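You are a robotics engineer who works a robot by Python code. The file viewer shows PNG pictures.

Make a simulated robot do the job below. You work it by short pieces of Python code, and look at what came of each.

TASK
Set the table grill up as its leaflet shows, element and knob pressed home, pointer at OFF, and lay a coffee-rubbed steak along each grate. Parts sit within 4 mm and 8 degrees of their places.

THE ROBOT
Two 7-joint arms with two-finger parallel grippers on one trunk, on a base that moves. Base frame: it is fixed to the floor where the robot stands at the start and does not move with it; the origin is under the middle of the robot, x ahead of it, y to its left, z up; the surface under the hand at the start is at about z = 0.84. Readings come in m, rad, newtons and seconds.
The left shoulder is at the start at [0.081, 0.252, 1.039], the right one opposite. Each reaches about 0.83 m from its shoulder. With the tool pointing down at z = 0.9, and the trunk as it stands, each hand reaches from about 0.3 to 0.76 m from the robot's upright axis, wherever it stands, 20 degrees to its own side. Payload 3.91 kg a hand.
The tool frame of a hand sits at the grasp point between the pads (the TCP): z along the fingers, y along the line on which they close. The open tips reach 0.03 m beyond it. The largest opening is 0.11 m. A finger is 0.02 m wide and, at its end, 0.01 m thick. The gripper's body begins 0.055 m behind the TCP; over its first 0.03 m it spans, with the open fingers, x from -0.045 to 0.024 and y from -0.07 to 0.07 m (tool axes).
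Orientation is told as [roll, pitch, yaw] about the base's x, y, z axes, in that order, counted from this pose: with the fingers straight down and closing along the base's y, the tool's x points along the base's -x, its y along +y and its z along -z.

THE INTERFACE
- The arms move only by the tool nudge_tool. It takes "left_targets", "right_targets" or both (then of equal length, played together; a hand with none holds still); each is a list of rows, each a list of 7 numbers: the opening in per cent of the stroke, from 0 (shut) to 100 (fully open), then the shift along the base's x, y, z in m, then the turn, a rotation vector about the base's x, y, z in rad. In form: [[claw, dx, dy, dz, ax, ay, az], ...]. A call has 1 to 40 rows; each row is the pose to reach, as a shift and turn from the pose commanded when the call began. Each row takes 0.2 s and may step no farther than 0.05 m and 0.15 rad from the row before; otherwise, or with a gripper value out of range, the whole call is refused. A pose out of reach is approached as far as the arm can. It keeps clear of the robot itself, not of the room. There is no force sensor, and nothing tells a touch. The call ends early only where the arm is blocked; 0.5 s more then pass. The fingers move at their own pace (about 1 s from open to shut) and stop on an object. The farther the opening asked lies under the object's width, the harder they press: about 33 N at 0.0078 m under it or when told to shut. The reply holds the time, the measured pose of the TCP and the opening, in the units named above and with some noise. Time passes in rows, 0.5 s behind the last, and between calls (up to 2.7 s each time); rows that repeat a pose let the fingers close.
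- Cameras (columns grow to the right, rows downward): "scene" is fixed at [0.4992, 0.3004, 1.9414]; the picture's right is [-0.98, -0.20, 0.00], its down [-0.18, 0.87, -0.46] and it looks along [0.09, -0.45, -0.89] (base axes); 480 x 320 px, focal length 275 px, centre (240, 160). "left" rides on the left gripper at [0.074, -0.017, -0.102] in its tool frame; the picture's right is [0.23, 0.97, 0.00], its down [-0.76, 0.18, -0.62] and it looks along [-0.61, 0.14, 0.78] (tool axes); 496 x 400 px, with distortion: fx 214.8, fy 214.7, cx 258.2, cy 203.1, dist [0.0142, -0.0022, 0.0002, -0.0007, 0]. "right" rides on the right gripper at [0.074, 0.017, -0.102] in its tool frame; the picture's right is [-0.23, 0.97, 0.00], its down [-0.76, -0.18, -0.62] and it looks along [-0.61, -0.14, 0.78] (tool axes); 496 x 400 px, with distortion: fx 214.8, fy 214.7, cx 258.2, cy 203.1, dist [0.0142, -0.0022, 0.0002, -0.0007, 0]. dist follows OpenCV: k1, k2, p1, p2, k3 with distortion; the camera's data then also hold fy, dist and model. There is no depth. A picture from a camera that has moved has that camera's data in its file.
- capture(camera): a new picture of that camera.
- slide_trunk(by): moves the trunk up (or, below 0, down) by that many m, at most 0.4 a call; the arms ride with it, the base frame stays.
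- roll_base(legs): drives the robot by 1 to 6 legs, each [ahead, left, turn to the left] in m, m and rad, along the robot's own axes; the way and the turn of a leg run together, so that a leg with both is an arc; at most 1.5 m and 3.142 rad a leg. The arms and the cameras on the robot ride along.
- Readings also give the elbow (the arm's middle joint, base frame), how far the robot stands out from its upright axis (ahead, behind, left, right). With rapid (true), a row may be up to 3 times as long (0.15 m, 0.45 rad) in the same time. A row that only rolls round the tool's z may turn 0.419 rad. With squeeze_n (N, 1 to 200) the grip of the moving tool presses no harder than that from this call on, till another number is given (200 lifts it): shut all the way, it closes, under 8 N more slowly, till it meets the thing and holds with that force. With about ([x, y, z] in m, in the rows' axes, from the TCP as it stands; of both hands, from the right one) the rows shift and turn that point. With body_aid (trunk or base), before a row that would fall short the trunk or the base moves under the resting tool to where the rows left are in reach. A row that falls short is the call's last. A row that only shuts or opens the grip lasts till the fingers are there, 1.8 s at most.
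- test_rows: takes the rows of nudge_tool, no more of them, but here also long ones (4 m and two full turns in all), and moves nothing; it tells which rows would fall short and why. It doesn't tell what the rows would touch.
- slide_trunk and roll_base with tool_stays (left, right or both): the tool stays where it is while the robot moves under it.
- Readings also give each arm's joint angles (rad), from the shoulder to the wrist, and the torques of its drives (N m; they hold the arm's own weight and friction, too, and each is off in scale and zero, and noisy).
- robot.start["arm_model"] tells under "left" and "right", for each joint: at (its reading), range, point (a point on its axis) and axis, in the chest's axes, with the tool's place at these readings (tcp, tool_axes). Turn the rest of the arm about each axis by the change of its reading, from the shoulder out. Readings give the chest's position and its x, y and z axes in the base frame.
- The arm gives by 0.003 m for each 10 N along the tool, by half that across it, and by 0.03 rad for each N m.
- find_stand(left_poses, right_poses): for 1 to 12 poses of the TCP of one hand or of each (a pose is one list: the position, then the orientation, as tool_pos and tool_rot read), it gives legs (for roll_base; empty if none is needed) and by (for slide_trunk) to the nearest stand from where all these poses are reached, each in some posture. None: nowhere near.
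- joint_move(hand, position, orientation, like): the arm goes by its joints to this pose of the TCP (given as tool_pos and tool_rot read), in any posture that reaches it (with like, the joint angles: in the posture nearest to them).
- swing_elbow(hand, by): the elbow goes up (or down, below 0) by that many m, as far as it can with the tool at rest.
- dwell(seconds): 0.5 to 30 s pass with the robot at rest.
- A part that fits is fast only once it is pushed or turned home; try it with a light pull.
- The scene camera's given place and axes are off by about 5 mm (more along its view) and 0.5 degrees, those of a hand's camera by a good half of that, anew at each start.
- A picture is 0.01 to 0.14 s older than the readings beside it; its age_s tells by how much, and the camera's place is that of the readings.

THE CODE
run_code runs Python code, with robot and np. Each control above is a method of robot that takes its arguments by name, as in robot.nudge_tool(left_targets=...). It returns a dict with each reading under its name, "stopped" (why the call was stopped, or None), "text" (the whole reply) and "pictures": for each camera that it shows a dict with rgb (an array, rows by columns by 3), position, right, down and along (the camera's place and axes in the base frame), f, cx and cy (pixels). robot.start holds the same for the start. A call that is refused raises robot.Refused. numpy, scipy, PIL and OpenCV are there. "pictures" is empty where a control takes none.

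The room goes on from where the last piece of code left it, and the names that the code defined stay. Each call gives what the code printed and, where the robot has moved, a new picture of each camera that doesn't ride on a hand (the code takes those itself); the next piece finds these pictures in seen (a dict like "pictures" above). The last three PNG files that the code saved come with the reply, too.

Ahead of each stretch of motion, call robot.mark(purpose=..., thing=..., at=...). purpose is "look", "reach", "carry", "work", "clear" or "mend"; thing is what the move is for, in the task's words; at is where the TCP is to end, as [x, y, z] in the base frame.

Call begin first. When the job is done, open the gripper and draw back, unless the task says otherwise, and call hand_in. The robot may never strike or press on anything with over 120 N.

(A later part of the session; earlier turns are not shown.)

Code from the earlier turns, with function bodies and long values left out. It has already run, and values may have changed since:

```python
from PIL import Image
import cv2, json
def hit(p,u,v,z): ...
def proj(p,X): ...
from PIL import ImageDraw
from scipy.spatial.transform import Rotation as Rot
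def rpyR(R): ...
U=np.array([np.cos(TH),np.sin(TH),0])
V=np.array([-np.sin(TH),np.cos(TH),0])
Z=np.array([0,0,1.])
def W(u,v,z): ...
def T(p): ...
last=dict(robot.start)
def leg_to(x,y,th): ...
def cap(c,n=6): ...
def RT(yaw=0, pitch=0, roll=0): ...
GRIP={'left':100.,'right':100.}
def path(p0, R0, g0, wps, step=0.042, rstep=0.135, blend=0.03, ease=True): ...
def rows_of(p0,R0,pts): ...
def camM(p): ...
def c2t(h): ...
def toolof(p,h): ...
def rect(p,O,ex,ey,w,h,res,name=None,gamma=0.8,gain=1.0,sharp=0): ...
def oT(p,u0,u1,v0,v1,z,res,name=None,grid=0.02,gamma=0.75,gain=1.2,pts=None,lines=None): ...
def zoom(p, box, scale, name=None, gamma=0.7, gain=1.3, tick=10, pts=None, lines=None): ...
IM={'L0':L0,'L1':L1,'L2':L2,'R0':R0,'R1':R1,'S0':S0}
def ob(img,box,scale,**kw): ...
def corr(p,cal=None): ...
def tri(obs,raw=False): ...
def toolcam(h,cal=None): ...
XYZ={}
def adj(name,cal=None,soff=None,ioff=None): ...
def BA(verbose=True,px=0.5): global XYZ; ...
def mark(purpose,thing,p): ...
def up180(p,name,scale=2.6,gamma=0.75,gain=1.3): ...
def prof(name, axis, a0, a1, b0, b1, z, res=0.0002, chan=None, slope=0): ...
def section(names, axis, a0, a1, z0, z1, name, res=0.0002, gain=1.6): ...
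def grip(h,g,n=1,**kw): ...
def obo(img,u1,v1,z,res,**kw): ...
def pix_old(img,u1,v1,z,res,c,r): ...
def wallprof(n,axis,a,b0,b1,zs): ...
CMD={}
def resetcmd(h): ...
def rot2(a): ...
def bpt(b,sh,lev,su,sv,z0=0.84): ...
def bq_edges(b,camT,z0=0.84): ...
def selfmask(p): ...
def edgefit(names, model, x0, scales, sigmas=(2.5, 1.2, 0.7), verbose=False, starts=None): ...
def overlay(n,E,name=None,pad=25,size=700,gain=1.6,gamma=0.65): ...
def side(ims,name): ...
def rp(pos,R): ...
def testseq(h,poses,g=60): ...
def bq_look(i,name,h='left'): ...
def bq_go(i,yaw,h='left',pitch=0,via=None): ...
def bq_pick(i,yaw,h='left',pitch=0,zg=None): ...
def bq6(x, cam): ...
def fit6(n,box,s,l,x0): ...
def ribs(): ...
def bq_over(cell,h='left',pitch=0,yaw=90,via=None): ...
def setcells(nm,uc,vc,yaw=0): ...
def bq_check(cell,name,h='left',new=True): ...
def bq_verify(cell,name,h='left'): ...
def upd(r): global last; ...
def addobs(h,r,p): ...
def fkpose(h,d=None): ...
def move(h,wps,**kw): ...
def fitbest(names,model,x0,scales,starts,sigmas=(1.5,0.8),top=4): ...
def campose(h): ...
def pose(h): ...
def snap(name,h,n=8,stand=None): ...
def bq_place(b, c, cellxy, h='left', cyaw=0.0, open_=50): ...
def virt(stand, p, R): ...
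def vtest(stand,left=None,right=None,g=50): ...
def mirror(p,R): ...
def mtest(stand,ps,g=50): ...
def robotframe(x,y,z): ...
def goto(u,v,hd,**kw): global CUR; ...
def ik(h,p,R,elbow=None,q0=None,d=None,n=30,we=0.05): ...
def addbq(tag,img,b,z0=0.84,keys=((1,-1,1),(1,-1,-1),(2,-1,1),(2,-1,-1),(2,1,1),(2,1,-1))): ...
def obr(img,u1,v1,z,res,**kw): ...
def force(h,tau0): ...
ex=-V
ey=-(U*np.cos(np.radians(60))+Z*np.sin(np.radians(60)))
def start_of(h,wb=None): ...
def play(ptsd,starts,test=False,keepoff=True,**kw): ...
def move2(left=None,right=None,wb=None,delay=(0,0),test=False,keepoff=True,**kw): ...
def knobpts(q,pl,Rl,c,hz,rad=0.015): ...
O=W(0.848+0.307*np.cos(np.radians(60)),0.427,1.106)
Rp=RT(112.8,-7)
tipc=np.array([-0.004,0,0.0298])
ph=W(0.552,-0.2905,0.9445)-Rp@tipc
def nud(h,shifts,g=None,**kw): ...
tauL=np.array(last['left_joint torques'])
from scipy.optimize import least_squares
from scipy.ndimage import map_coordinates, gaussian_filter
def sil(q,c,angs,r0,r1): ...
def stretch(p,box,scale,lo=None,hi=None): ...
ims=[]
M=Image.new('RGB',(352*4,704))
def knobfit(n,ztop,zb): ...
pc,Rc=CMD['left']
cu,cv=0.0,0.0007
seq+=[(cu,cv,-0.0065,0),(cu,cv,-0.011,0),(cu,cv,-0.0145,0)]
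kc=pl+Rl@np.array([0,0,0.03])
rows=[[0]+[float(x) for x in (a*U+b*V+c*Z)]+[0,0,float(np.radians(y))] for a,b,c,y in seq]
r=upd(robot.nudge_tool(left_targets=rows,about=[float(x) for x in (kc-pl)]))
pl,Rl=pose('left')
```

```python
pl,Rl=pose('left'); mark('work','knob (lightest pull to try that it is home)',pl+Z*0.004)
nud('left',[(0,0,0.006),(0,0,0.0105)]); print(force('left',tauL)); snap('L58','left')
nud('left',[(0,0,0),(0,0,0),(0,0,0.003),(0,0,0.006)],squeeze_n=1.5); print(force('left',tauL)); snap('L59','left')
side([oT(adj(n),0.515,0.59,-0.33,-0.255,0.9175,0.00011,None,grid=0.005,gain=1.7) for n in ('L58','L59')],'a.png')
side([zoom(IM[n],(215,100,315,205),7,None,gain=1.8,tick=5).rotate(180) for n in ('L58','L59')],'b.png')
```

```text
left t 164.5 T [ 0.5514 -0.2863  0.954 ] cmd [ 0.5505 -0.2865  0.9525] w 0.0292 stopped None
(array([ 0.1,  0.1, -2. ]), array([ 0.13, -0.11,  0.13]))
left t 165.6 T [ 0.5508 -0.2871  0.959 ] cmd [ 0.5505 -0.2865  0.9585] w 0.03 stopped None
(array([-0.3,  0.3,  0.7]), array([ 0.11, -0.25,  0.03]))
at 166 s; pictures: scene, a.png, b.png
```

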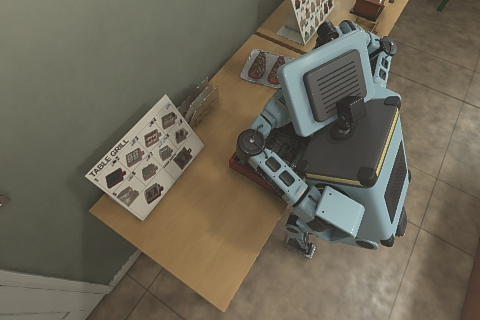

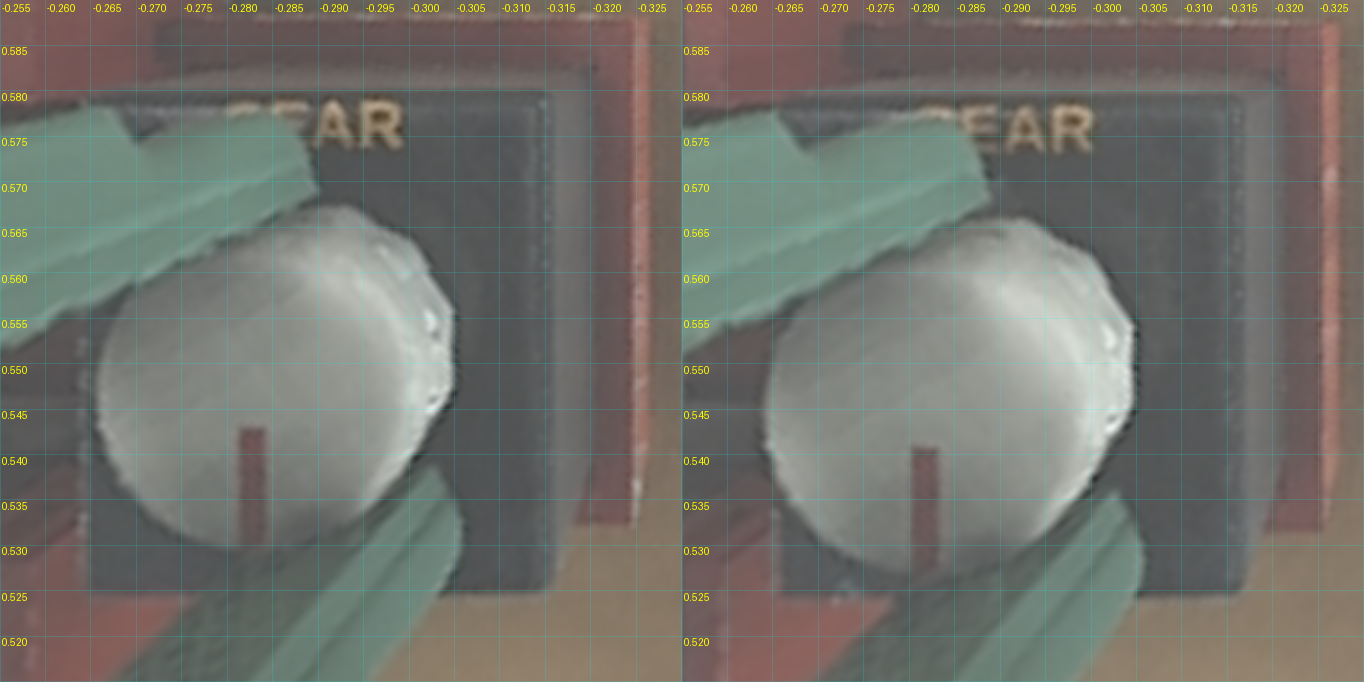

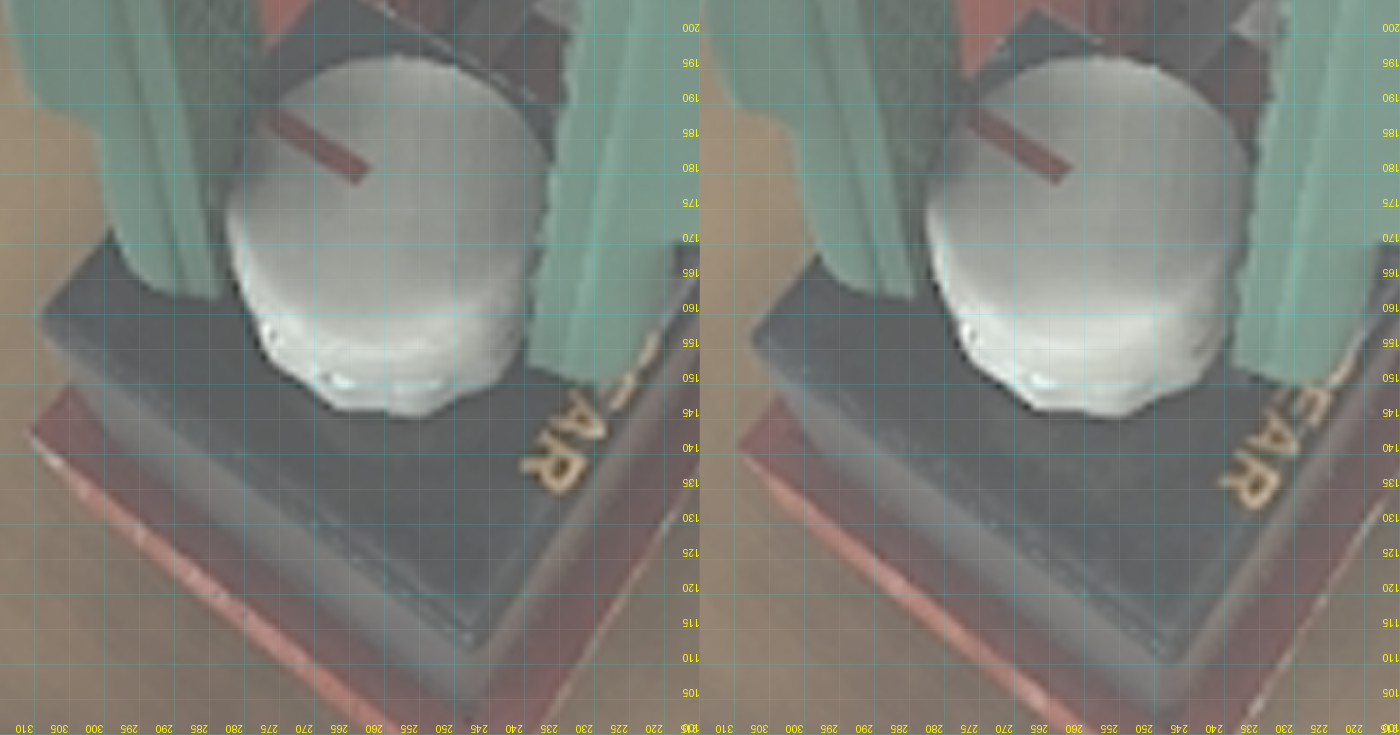

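```python
def orth(q,u0,u1,v0,v1,z,res):
    us=np.arange(u1,u0,-res); vs=np.arange(v1,v0,-res); A_,B_=np.meshgrid(us,vs,indexing='ij')
    uv=proj(q,A_[...,None]*U+B_[...,None]*V+z*Z).astype(np.float32)
    return cv2.remap(np.asarray(q['rgb'],np.float32),uv[...,0],uv[...,1],cv2.INTER_CUBIC)
def shift(n0,n1,box,z,ch,res=0.0001,pad=0.002):
    u0,u1,v0,v1=box
    a=ch(orth(adj(n0),u0,u1,v0,v1,z,res)); b=ch(orth(adj(n1),u0-pad,u1+pad,v0-pad,v1+pad,z,res))
    m=cv2.matchTemplate(b.astype(np.float32),a.astype(np.float32),cv2.TM_CCOEFF_NORMED); _,mx,_,l=cv2.minMaxLoc(m)
    return np.round([(pad-l[1]*res)*1000,(pad-l[0]*res)*1000],2),round(mx,3)
red=lambda a:a[...,0]-a[...,2]; lum=lambda a:a.mean(2); grn=lambda a:a[...,1]
for n in ('L52','L53','L54','L55','L57','L58','L46','L47','L49'):
    s1=shift('L51',n,(0.572,0.579,-0.301,-0.292),0.9187,lambda a:a[...,0]); s2=shift('L51',n,(0.541,0.553,-0.295,-0.286),0.9385,grn); s3=shift('L51',n,(0.548,0.569,-0.308,-0.298),0.922,lum)
    print(n,'letters',s1,'pointer',s2,'rim',s3,' rel pointer',np.round(s2[0]-s1[0],2),'rel rim',np.round(s3[0]-s1[0],2))
side([stretch(IM[n],(232,140,284,172),13,lo=60,hi=190).rotate(180) for n in ('L58','L59')],'a.png')
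side([stretch(IM[n],(232,140,284,172),13,lo=60,hi=190).rotate(180) for n in ('L41','L44')],'b.png')
rect(adj('L2'),O+ey*0.12+ex*0.078,ex,ey,0.026,0.024,0.00004,'c.png',gain=1.6)
```

```text
L52 letters (array([ 0. , -0.2]), 0.982) pointer (array([-0.9, -2. ]), 0.289) rim (array([-0.1, -0.3]), 0.968)  rel pointer [-0.9 -1.8] rel rim [-0.1 -0.1]
L53 letters (array([ 0.3, -1.1]), 0.967) pointer (array([-0.4, -0.2]), 0.299) rim (array([ 0.7, -1.3]), 0.968)  rel pointer [-0.7  0.9] rel rim [ 0.4 -0.2]
L54 letters (array([ 0.6, -0.7]), 0.982) pointer (array([ 0.7, -1.1]), 0.986) rim (array([ 0.7, -1. ]), 0.991)  rel pointer [ 0.1 -0.4] rel rim [ 0.1 -0.3]
L55 letters (array([-0.2, -1. ]), 0.955) pointer (array([ 0.1, -1.4]), 0.804) rim (array([ 0.2, -1.3]), 0.985)  rel pointer [ 0.3 -0.4] rel rim [ 0.4 -0.3]
L57 letters (array([ 0.5, -0.1]), 0.962) pointer (array([ 0.2, -0.7]), 0.819) rim (array([ 0.4, -1.1]), 0.986)  rel pointer [-0.3 -0.6] rel rim [-0.1 -1. ]
L58 letters (array([ 0.7, -0.4]), 0.952) pointer (array([ 0.7, -0.4]), 0.818) rim (array([ 0.9, -0.5]), 0.985)  rel pointer [0. 0.] rel rim [ 0.2 -0.1]
L46 letters (array([ 0.5, -0.8]), 0.969) pointer (array([ 0.4, -1.8]), 0.82) rim (array([ 0.8, -1.6]), 0.98)  rel pointer [-0.1 -1. ] rel rim [ 0.3 -0.8]
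L47 letters (array([ 0.3, -1.1]), 0.961) pointer (array([ 0.5, -1.4]), 0.822) rim (array([ 0.6, -1.3]), 0.981)  rel pointer [ 0.2 -0.3] rel rim [ 0.3 -0.2]
L49 letters (array([ 0.4, -1. ]), 0.956) pointer (array([ 0.3, -1. ]), 0.792) rim (array([ 0.3, -0.9]), 0.986)  rel pointer [-0.1  0. ] rel rim [-0.1  0.1]
at 166 s; pictures: a.png, b.png, c.png
```

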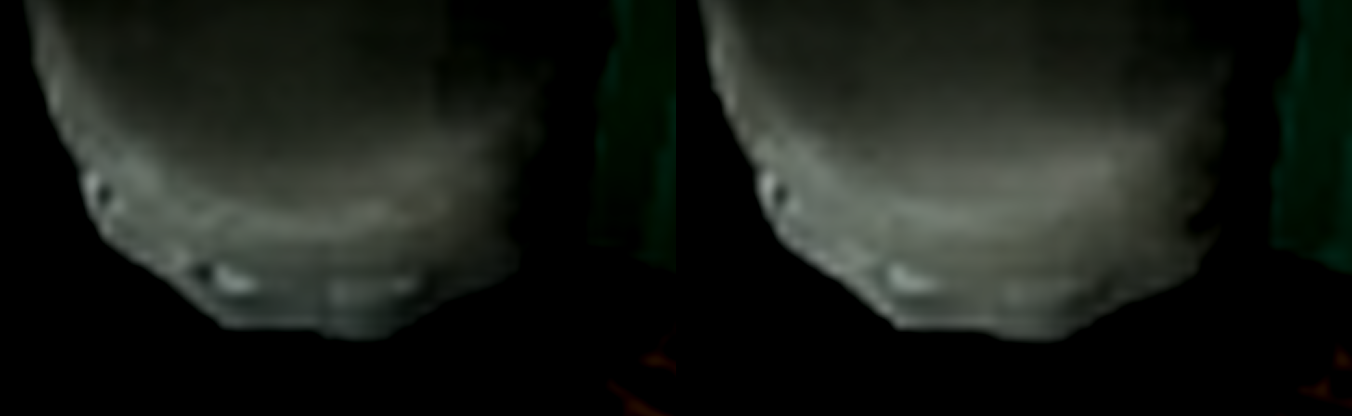

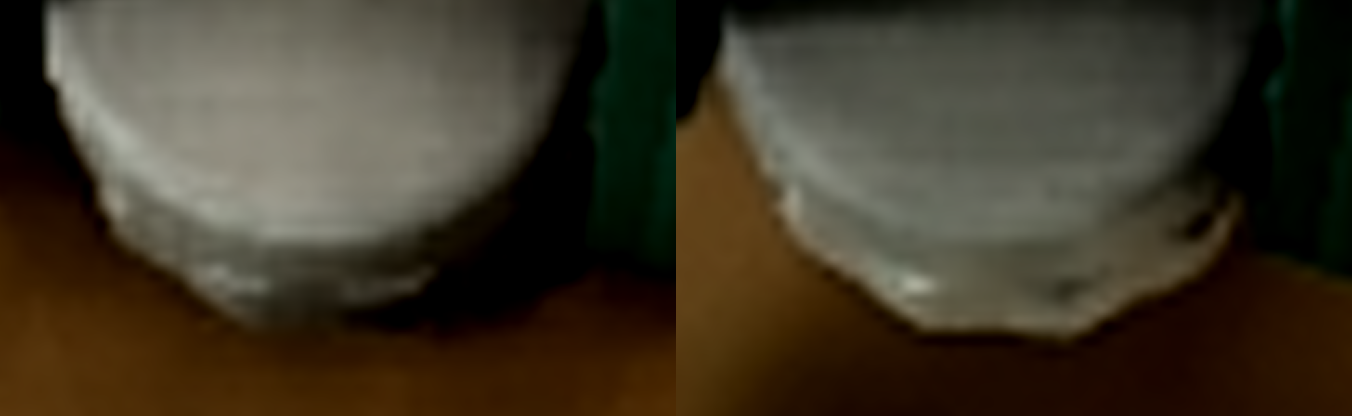

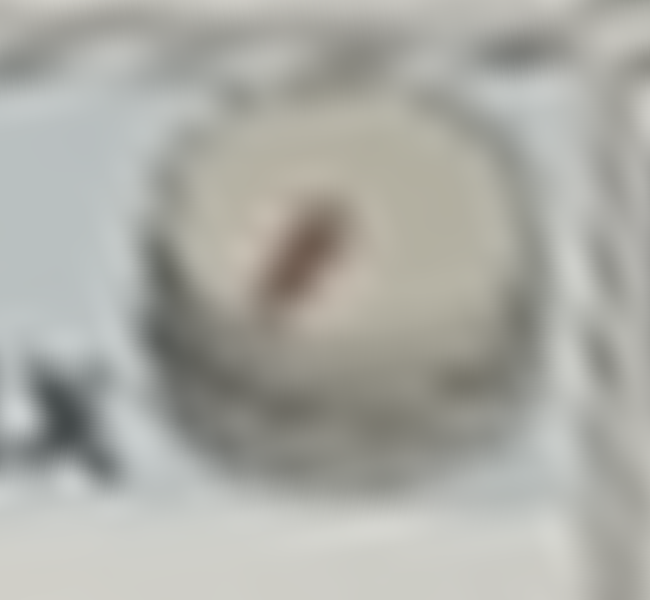

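```python
print({k:np.round(T(v),4).tolist() for k,v in XYZ.items()})
def sweep(n0,n1,box,zs,res=0.001,hp=12):
    out=[]
    for z in zs:
        a=orth(adj(n0),*box,z,res).mean(2); b=orth(adj(n1),*box,z,res).mean(2)
        a=np.log(a+5); b=np.log(b+5)
        a=gaussian_filter(a,1.2)-gaussian_filter(a,hp); b=gaussian_filter(b,1.2)-gaussian_filter(b,hp)
        out.append(np.corrcoef(a.ravel(),b.ravel())[0,1])
    out=np.array(out); return round(zs[np.argmax(out)],4),round(out.max(),3)
zs=np.arange(0.825,0.855,0.0005)
side([oT(adj(n),0.38,0.8,-0.6,-0.2,0.84,0.0009,None,grid=0.05) for n in ('L45','R16','R15')],'a.png')
```

```text
{'t1FL': [0.633, 0.2055, 0.8555], 't1NL': [0.4117, 0.1976, 0.8512], 't1NR': [0.4167, 0.0777, 0.846], 't1finN': [0.4997, 0.1414, 0.8697], 't1finF': [0.5501, 0.1433, 0.8711], 't1rLni': [0.4913, 0.1719, 0.8457], 't1rRni': [0.4935, 0.1101, 0.8456], 't1rLfi': [0.5557, 0.1739, 0.8466], 't1rLfo': [0.6067, 0.1755, 0.8477], 't1rLno': [0.4407, 0.1701, 0.8456], 't1rRno': [0.443, 0.1092, 0.8448], 'slotLn': [0.4322, 0.0322, 0.9124], 'gbNL': [0.4216, 0.0386, 0.8449], 't2NR': [0.4255, 0.2269, 0.8485], 't2FR': [0.6517, 0.2298, 0.8482], 't2FL': [0.6493, 0.3495, 0.8493], 't2finN': [0.5107, 0.2874, 0.8686], 't2finF': [0.5617, 0.2854, 0.8689], 't2rRni': [0.5037, 0.2551, 0.8462], 't2rRfi': [0.5688, 0.2549, 0.8469], 't2rRfo': [0.6205, 0.2559, 0.8447], 't2rLfo': [0.6203, 0.3169, 0.8461], 't2rLfi': [0.5688, 0.316, 0.8472], 'gbNR': [0.4211, -0.2566, 0.8525], 'gtFL': [0.6885, 0.0399, 0.9108], 'slotRn': [0.4324, -0.2497, 0.9121], 'slotRf': [0.6717, -0.2489, 0.9131], 'slotLf': [0.6749, 0.0339, 0.9069], 'poN': [0.5176, -0.3223, 0.8806], 'poF': [0.5873, -0.3227, 0.8811], 'piN': [0.5237, -0.3168, 0.881], 'piF': [0.5803, -0.3163, 0.8824], 'notchF': [0.5774, -0.2353, 0.8835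], 'm1rLni': [0.4533, 0.1537, 0.8451], 'm1rRni': [0.4558, 0.0909, 0.8439], 'm1cL': [0.4446, 0.1276, 0.8453], 'm1cR': [0.445, 0.1167, 0.8452], 'nN1': [0.5251, -0.2545, 0.9159], 'nN2': [0.5246, -0.2498, 0.9171], 'nF1': [0.5781, -0.256, 0.9136], 'nF2': [0.5766, -0.2506, 0.9158], 'b2mPP': [0.8131, 0.0767, 0.8529], 'b2tPP': [0.8023, 0.0736, 0.8613], 'b2mNP': [0.7739, 0.0988, 0.8525], 'b2tNP': [0.7769, 0.0878, 0.8604], 'b2mNN': [0.7517, 0.0594, 0.8522], 'b2tNN': [0.7622, 0.0625, 0.8618], 'qfinN': [0.5274, -0.0447, 0.8832], 'qniR': [0.5204, -0.0289, 0.8604], 'qniL': [0.5202, 0.0022, 0.8608], 'qsF': [0.5101, 0.0119, 0.8616], 'qcRF': [0.5101, -0.0498, 0.8607], 'qcRN': [0.4788, -0.0499, 0.8613], 'qcLN': [0.479, -0.0389, 0.8608], 'qnoR': [0.4694, -0.029, 0.8611], 'qfinF': [0.5782, -0.0452, 0.8853], 'pb1mPN': [0.632, -0.0379, 0.8716], 'pb1mNN': [0.5869, -0.0372, 0.8709], 'pb1tNN': [0.5949, -0.0294, 0.8804], 'pb1mNP': [0.5878, 0.0071, 0.8718], 'b7_1-1+1': [0.9395, -0.3268, 0.8472], 'b7_1-1-1': [0.946, -0.3729, 0.8476], 'b7_2-1+1': [0.9489, -0.3335, 0.856], 'b7_2-1-1': [0.9531, -0.3639, 0.8563], 'b7_2+1+1': [0.9803, -0.3291, 0.8548], 'b7_2+1-1': [0.9849, -0.3597, 0.8548], 'gtFR': [0.6876, -0.2554, 0.9149], 'g2FR': [0.6548, -0.683, 0.8463], 'g2FL': [0.6585, -0.5508, 0.8494], 'g1FR': [0.6627, -0.4752, 0.8479], 'g1FL': [0.6473, -0.3449, 0.8497], 'g1NR': [0.4229, -0.5048, 0.8431], 'g1NL': [0.4074, -0.3736, 0.8396], 'g2NL': [0.4167, -0.5404, 0.8491], 's1TC': [0.9534, -0.0953, 0.9368], 's3TR': [1.0245, -0.2769, 0.936], 'ebNR': [0.7811, -0.3411, 0.8392], 'ebNL': [0.7824, -0.2898, 0.8393], 'etNR': [0.7804, -0.341, 0.8884], 'etNL': [0.7821, -0.2902, 0.8874], 'etFR': [0.8373, -0.3434, 0.885], 'etFL': [0.8388, -0.2912, 0.8856], 'esp': [0.8094, -0.3165, 0.8941]}
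at 166 s; pictures: a.png
```

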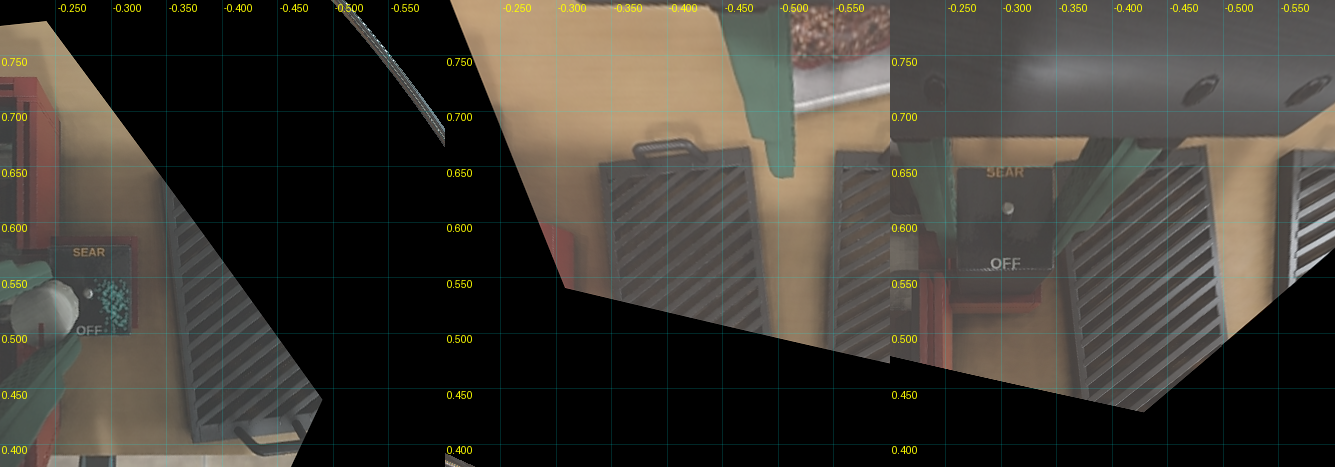

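```python
pl,Rl=pose('left'); pc,Rc=CMD['left']; kc=pl+Rl@np.array([0,0,0.03]); a=np.radians(3.5)
mark('mend','knob (set it back on the spindle)',ph)
rows=[[0,0,0,-0.003,0,0,a*0.6],[0,0,0,-0.0058,0,0,a],[0,0,0,-0.0058,0,0,a]]
r=upd(robot.nudge_tool(left_targets=rows,about=[float(x) for x in (kc-pl)]))
Rz=Rot.from_rotvec([0,0,a]).as_matrix(); CMD['left']=(pc-Z*0.0058+(kc-pl)-Rz@(kc-pl),Rz@Rc); snap('L60','left')
grip('left',38,squeeze_n=200)
pl,Rl=pose('left')
move2(left=[(pl+Z*0.012,None,38,0.02),(ph+U*0.0005,Rp,38,0.02)],keepoff=False)
snap('L61','left')
side([oT(adj(n),0.53,0.575,-0.313,-0.268,0.9385,0.0001,None,grid=0.005,gain=1.7) for n in ('L54','L60','L61')],'a.png')
```

```text
left grip 38 w 0.0422 t 166.9 None
left 2 rows t 167.7 T [ 0.5529 -0.2916  0.9749] err mm [ 0.3 -0.8  0.4] off [ 0.5 -0.4  0.9] roterr [-0.07 -0.03  0.3 ] w 0.0422 elbowT [0.585 0.031 1.127] 
   q [2.339, -0.195, -1.412, 1.674, -1.436, 1.569, 0.639] tau [13.98, 2.35, 8.3, -1.55, -0.04, -0.07, 0.06]
at 168 s; pictures: scene, a.png
```

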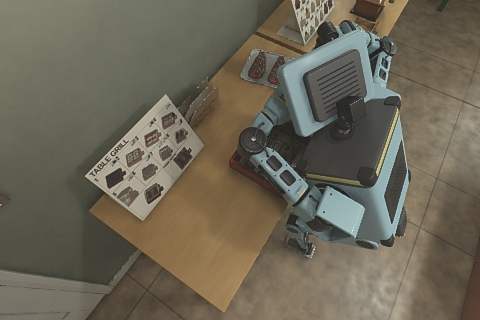

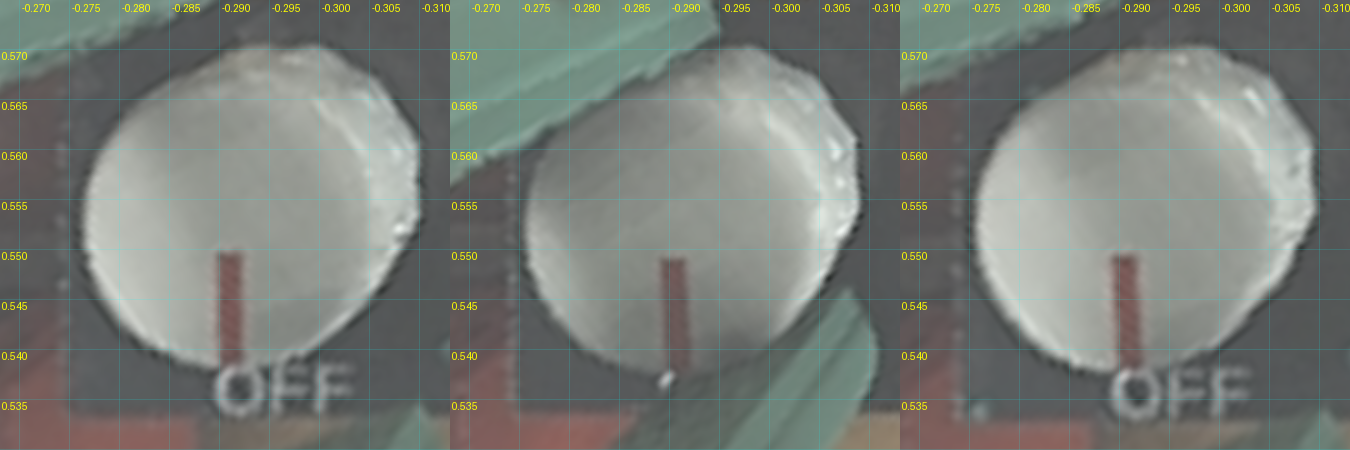

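```python
pl,Rl=pose('left'); mark('work','knob (press home)',pl-Z*0.010)
grip('left',0); tauL=np.array(last['left_joint torques'])
nud('left',[(-0.0004,0.0008,-0.004),(-0.0004,0.0008,-0.009),(-0.0004,0.0008,-0.017),(-0.0004,0.0008,-0.026),(-0.0004,0.0008,-0.035)])
print(force('left',tauL)); pl,Rl=pose('left'); print('tip',T(pl+Rl@tipc)); snap('L62','left')
side([oT(adj(n),0.515,0.59,-0.33,-0.255,0.9175,0.00011,None,grid=0.005,gain=1.7) for n in ('L53','L62')],'a.png')
```

```text
left grip 0 w 0.0 t 168.5 None
left t 170.3 T [ 0.5535 -0.292   0.9698] cmd [ 0.552  -0.2904  0.939 ] w 0.0 stopped stopped in row 5 (left hand): the arm was blocked; the commanded pose is now the measured one
(array([-1.2,  3.5, -5.6]), array([-0.45, -0.03, -0.02]))
tip [ 0.55371386 -0.29214785  0.9396953 ]
at 170 s; pictures: scene, a.png
```

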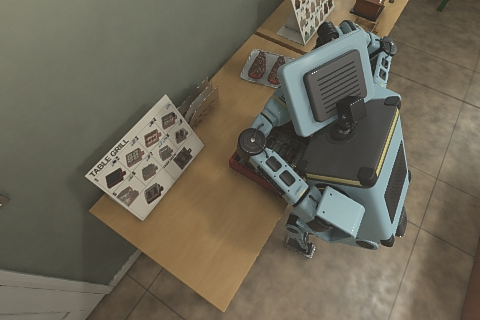

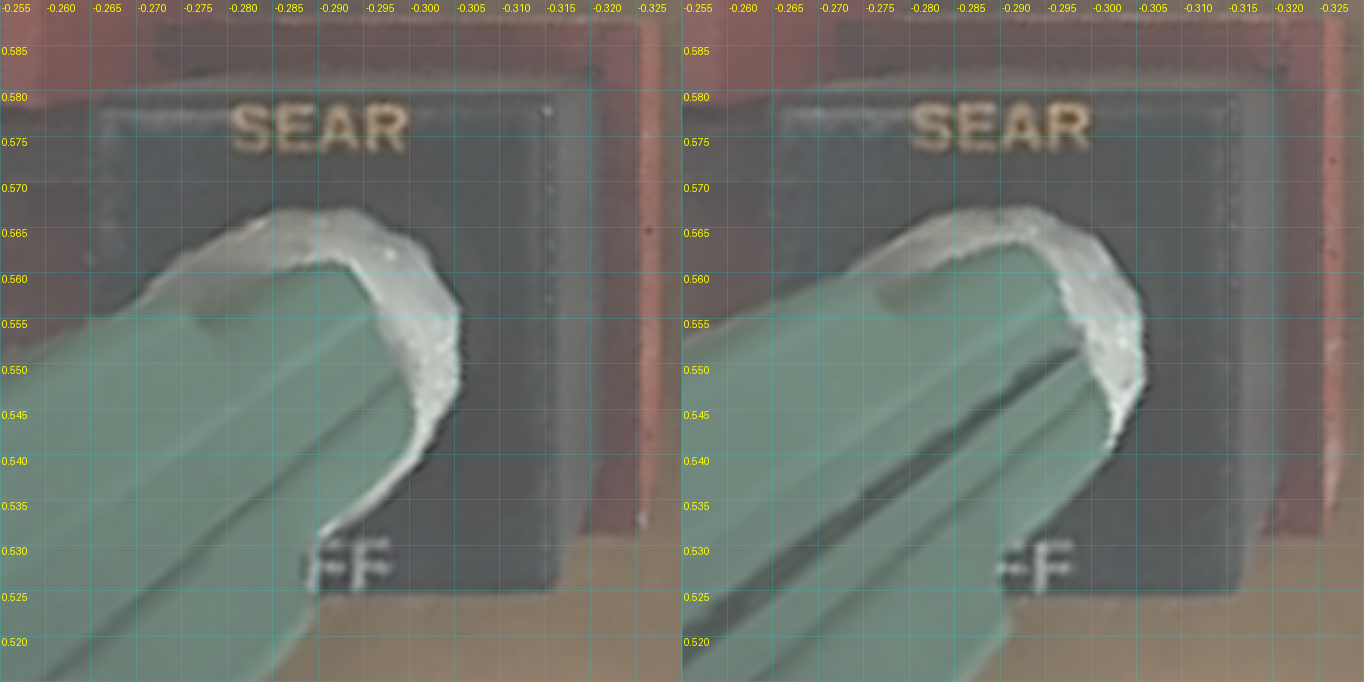

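```python
resetcmd('left'); pl,Rl=pose('left'); print(np.degrees(rpyR(Rl)))
mark('clear','knob',ph)
move2(left=[(pl+Z*0.005,None,0,0.006),(ph+Z*0.001,Rp,38,0.006)],wb=1.0)
snap('L63','left')
side([oT(adj(n),0.53,0.575,-0.313,-0.268,0.9385,0.0001,None,grid=0.005,gain=1.7) for n in ('L54','L61','L63')],'a.png')
side([oT(adj(n),0.515,0.59,-0.33,-0.255,0.9175,0.00011,None,grid=0.005,gain=1.7) for n in ('L61','L63')],'b.png')
```

```text
[-0.32073539  8.14769007 91.33752604]
left 2 rows t 171.3 T [ 0.5529 -0.2903  0.9757] err mm [0.8 0.5 0.1] off [0.8 0.5 0.1] roterr [0.27 0.1  0.13] w 0.0419 elbowT [0.586 0.033 1.127] 
   q [2.339, -0.195, -1.408, 1.667, -1.431, 1.578, 0.63] tau [14.0, 2.46, 8.17, -1.45, -0.08, -0.11, 0.08]
at 171 s; pictures: scene, a.png, b.png
```

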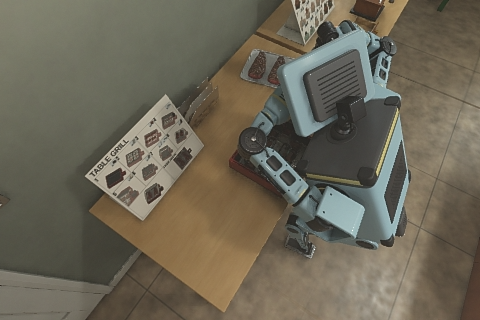

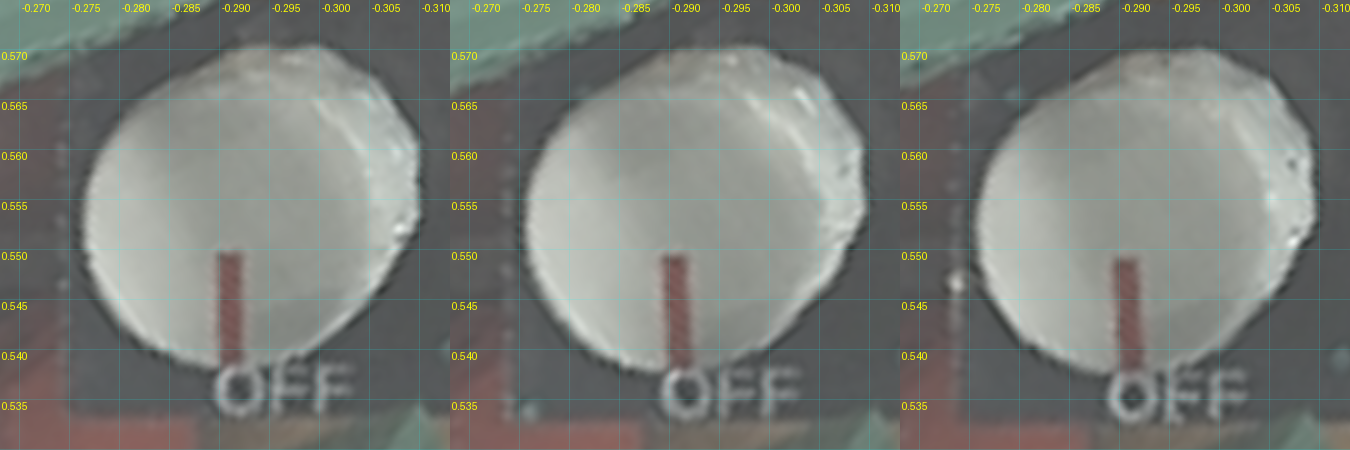

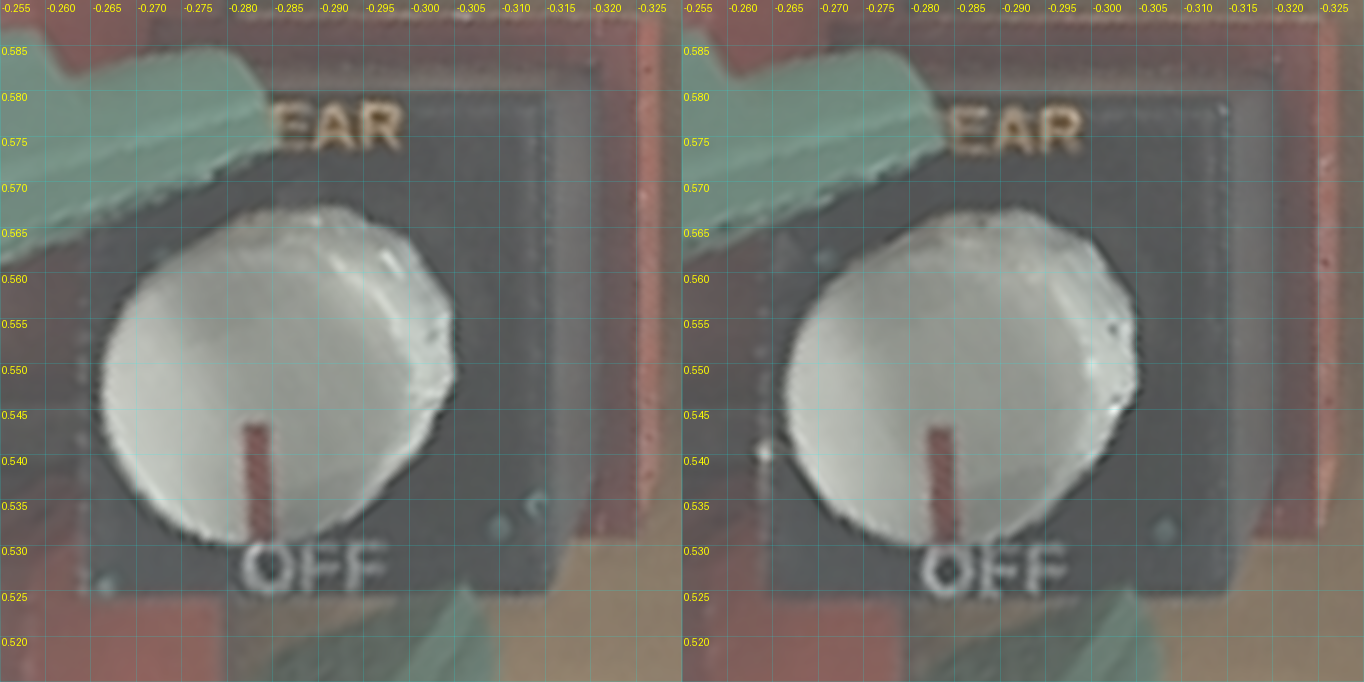

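```python
print(knobfit('L63',0.9373,0.922))
pl,Rl=pose('left')
pg=W(0.5524,-0.2906,0.9240)-Rl@np.array([0,0.0003,0.03]); print(T(pg))
mark('work','knob (lightest pull to try that it is home)',pg)
move2(left=[(pg,None,34,0.012)],wb=0.7)
grip('left',0,squeeze_n=1.5)
tauL=np.array(last['left_joint torques']); snap('L64','left')
nud('left',[(0,0,0.002),(0,0,0.004)]); print(force('left',tauL))
snap('L65','left')
side([zoom(IM[n],(215,100,315,205),7,None,gain=1.8,tick=5).rotate(180) for n in ('L64','L65')],'a.png')
```

```text
(array([ 0.55233, -0.29039]), np.float64(0.15))
[ 0.55130374 -0.2872579   0.95379461]
left 3 rows t 172.4 T [ 0.5511 -0.2868  0.954 ] err mm [-0.2  0.4  0.2] off [0.5 0.9 0.3] roterr [-0.01  0.    0.09] w 0.0419 elbowT [0.588 0.037 1.116] 
   q [2.307, -0.183, -1.445, 1.705, -1.464, 1.546, 0.649] tau [13.8, 1.67, 8.1, -1.38, 0.0, -0.03, -0.01]
left grip 0 w 0.0301 t 173.7 None
left t 174.7 T [ 0.5506 -0.2875  0.9555] cmd [ 0.5506 -0.2877  0.9577] w 0.0305 stopped None
(array([ 0.6, -0.5,  5.1]), array([0.02, 0.04, 0.06]))
at 175 s; pictures: scene, a.png
```

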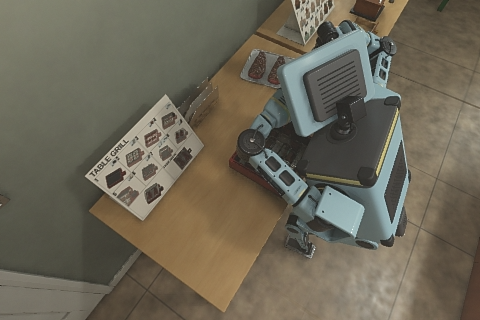

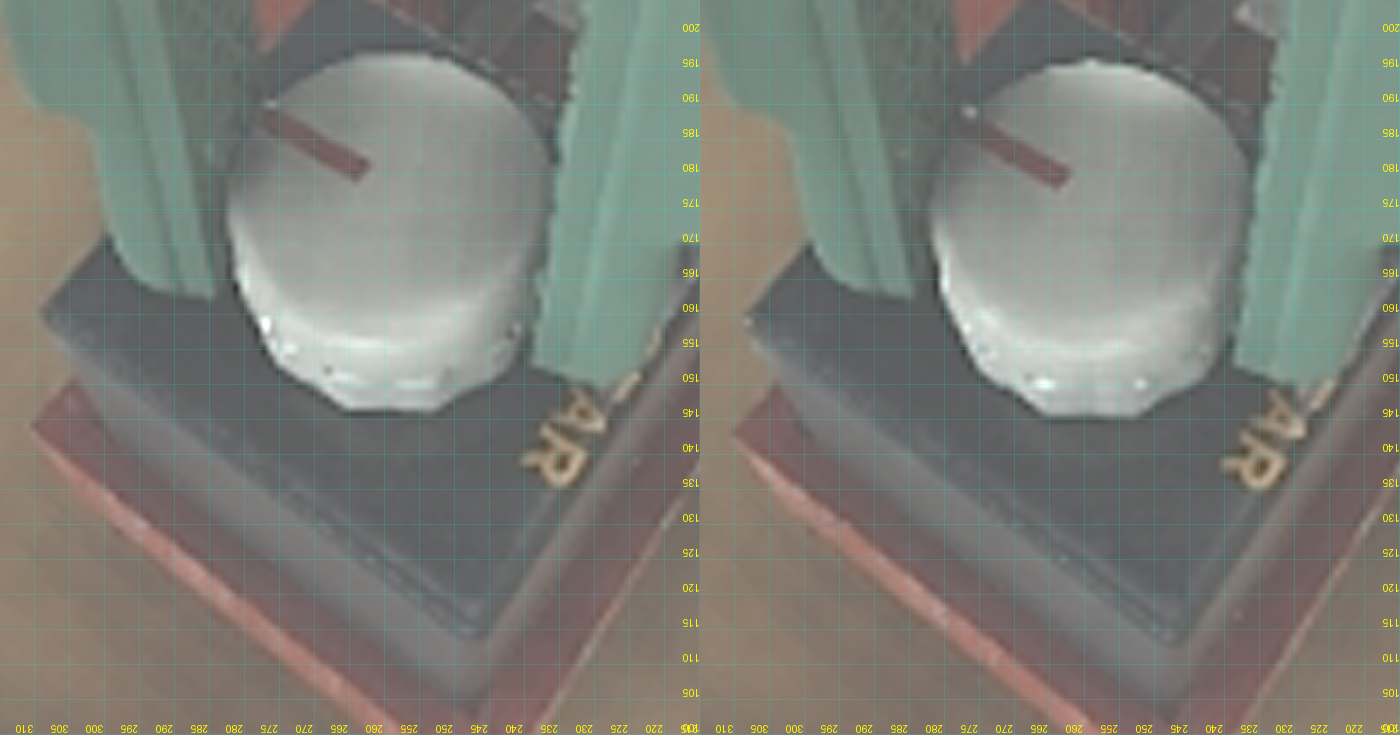

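```python
mark('clear','knob',W(0.565,-0.275,1.0))
r=upd(robot.nudge_tool(left_targets=[[40,0,0,-0.001,0,0,0],[40,0,0,-0.001,0,0,0]],squeeze_n=200)); GRIP['left']=40
CMD['left']=(CMD['left'][0]-Z*0.001,CMD['left'][1]); print(r['left_gripper_width'])
pl,Rl=pose('left')
move2(left=[(pl+Z*0.022,None,40,0.02),(W(0.565,-0.275,1.0),RT(105,-12),36)])
snap('L66','left')
side([oT(adj(n),0.515,0.59,-0.33,-0.255,0.9175,0.00011,None,grid=0.005,gain=1.7) for n in ('L63','L66')],'a.png')
up180(IM['L66'],'b.png')
```

```text
0.0445
left 4 rows t 176.6 T [ 0.5645 -0.2728  0.9997] err mm [-0.5  2.2 -0.3] off [-0.2  3.  -0.5] roterr [ 0.08  0.43 -0.29] w 0.0397 elbowT [0.591 0.065 1.129] 
   q [2.327, -0.099, -1.342, 1.73, -1.438, 1.557, 0.466] tau [14.83, 1.95, 8.04, -1.9, -0.03, -0.17, 0.1]
at 177 s; pictures: scene, a.png, b.png
```

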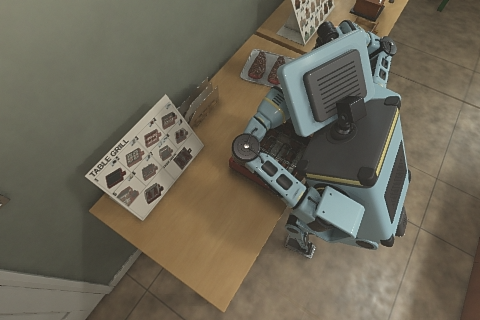

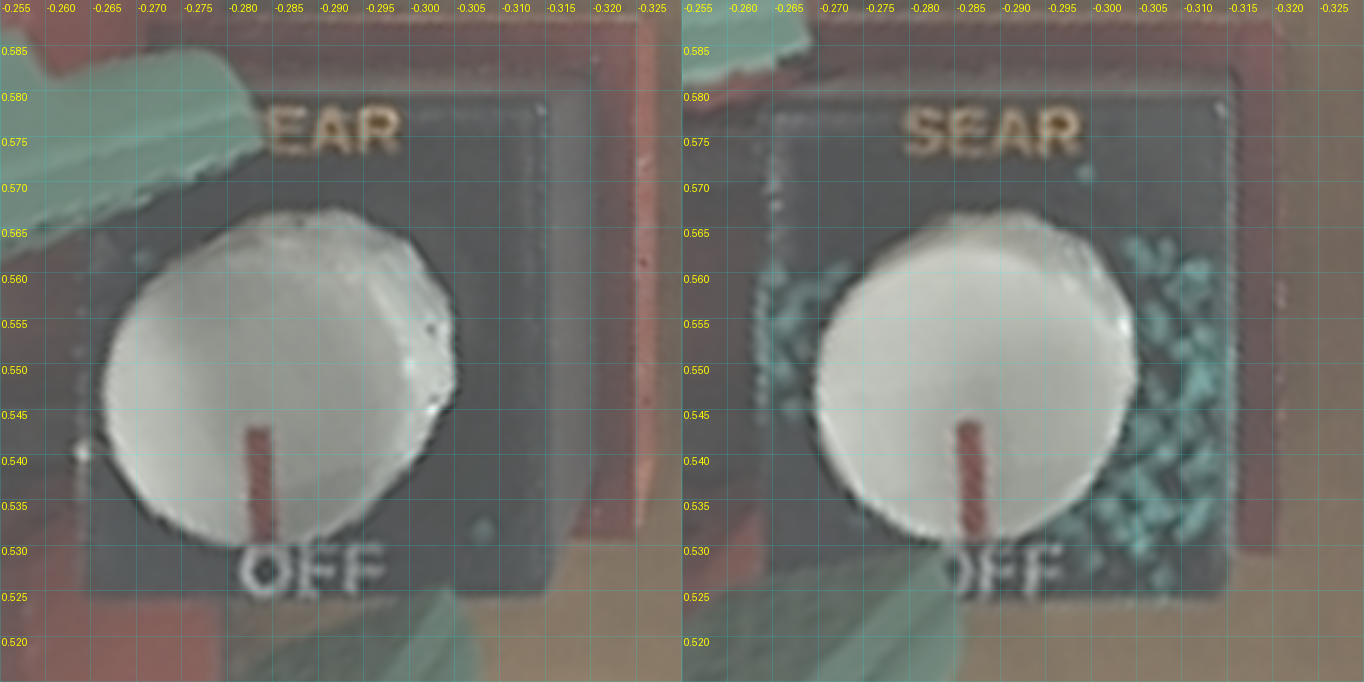

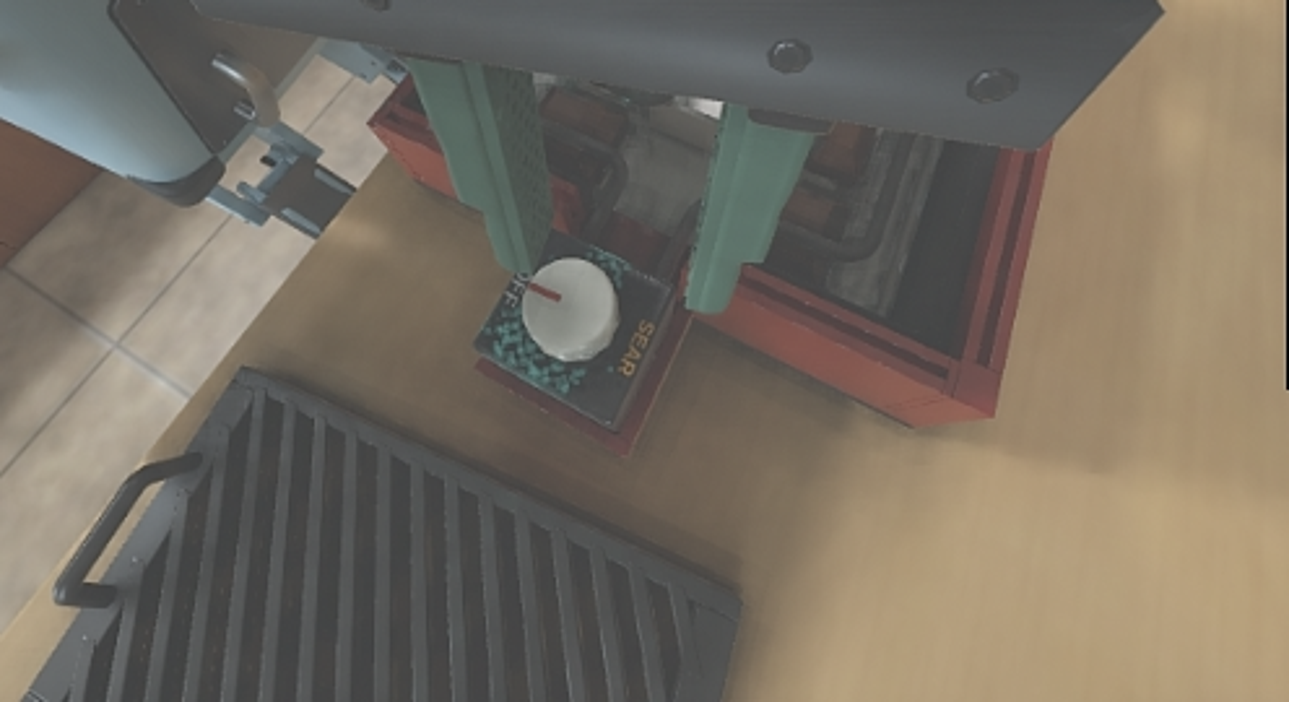

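```python
def grate_lines(c,yaw,z,L=0.238,Wd=0.130,hu=0.112,hv=0.026,hz=0.022):
    R2=np.array([[np.cos(yaw),-np.sin(yaw)],[np.sin(yaw),np.cos(yaw)]]); P=lambda a,b,h:tuple(np.r_[np.array(c)+R2@[a,b],z+h])
    ls=[[P(L/2,Wd/2,0),P(L/2,-Wd/2,0),P(-L/2,-Wd/2,0),P(-L/2,Wd/2,0),P(L/2,Wd/2,0)]]
    for s in (1,-1): ls.append([P(s*hu,hv,0),P(s*hu,hv,hz),P(s*hu,-hv,hz),P(s*hu,-hv,0)])
    return ls
G=grate_lines((0.535,-0.424),np.radians(6.5),0.849)+grate_lines((0.535,-0.610),np.radians(-2),0.849)
side([zoom(adj('L66'),(395,15,496,140),7,None,gain=1.8,lines=G),zoom(adj('L66'),(190,0,290,70),7,None,gain=1.8,lines=G)],'a.png')
side([zoom(adj('R16'),(305,115,440,175),6,None,gain=1.6,lines=G),zoom(adj('R16'),(165,150,270,200),6,None,gain=1.6,lines=G)],'b.png')
zoom(adj('R15'),(0,0,230,270),4,'c.png',gain=1.6,lines=G,tick=20)
```

```text
at 177 s; pictures: a.png, b.png, c.png
```

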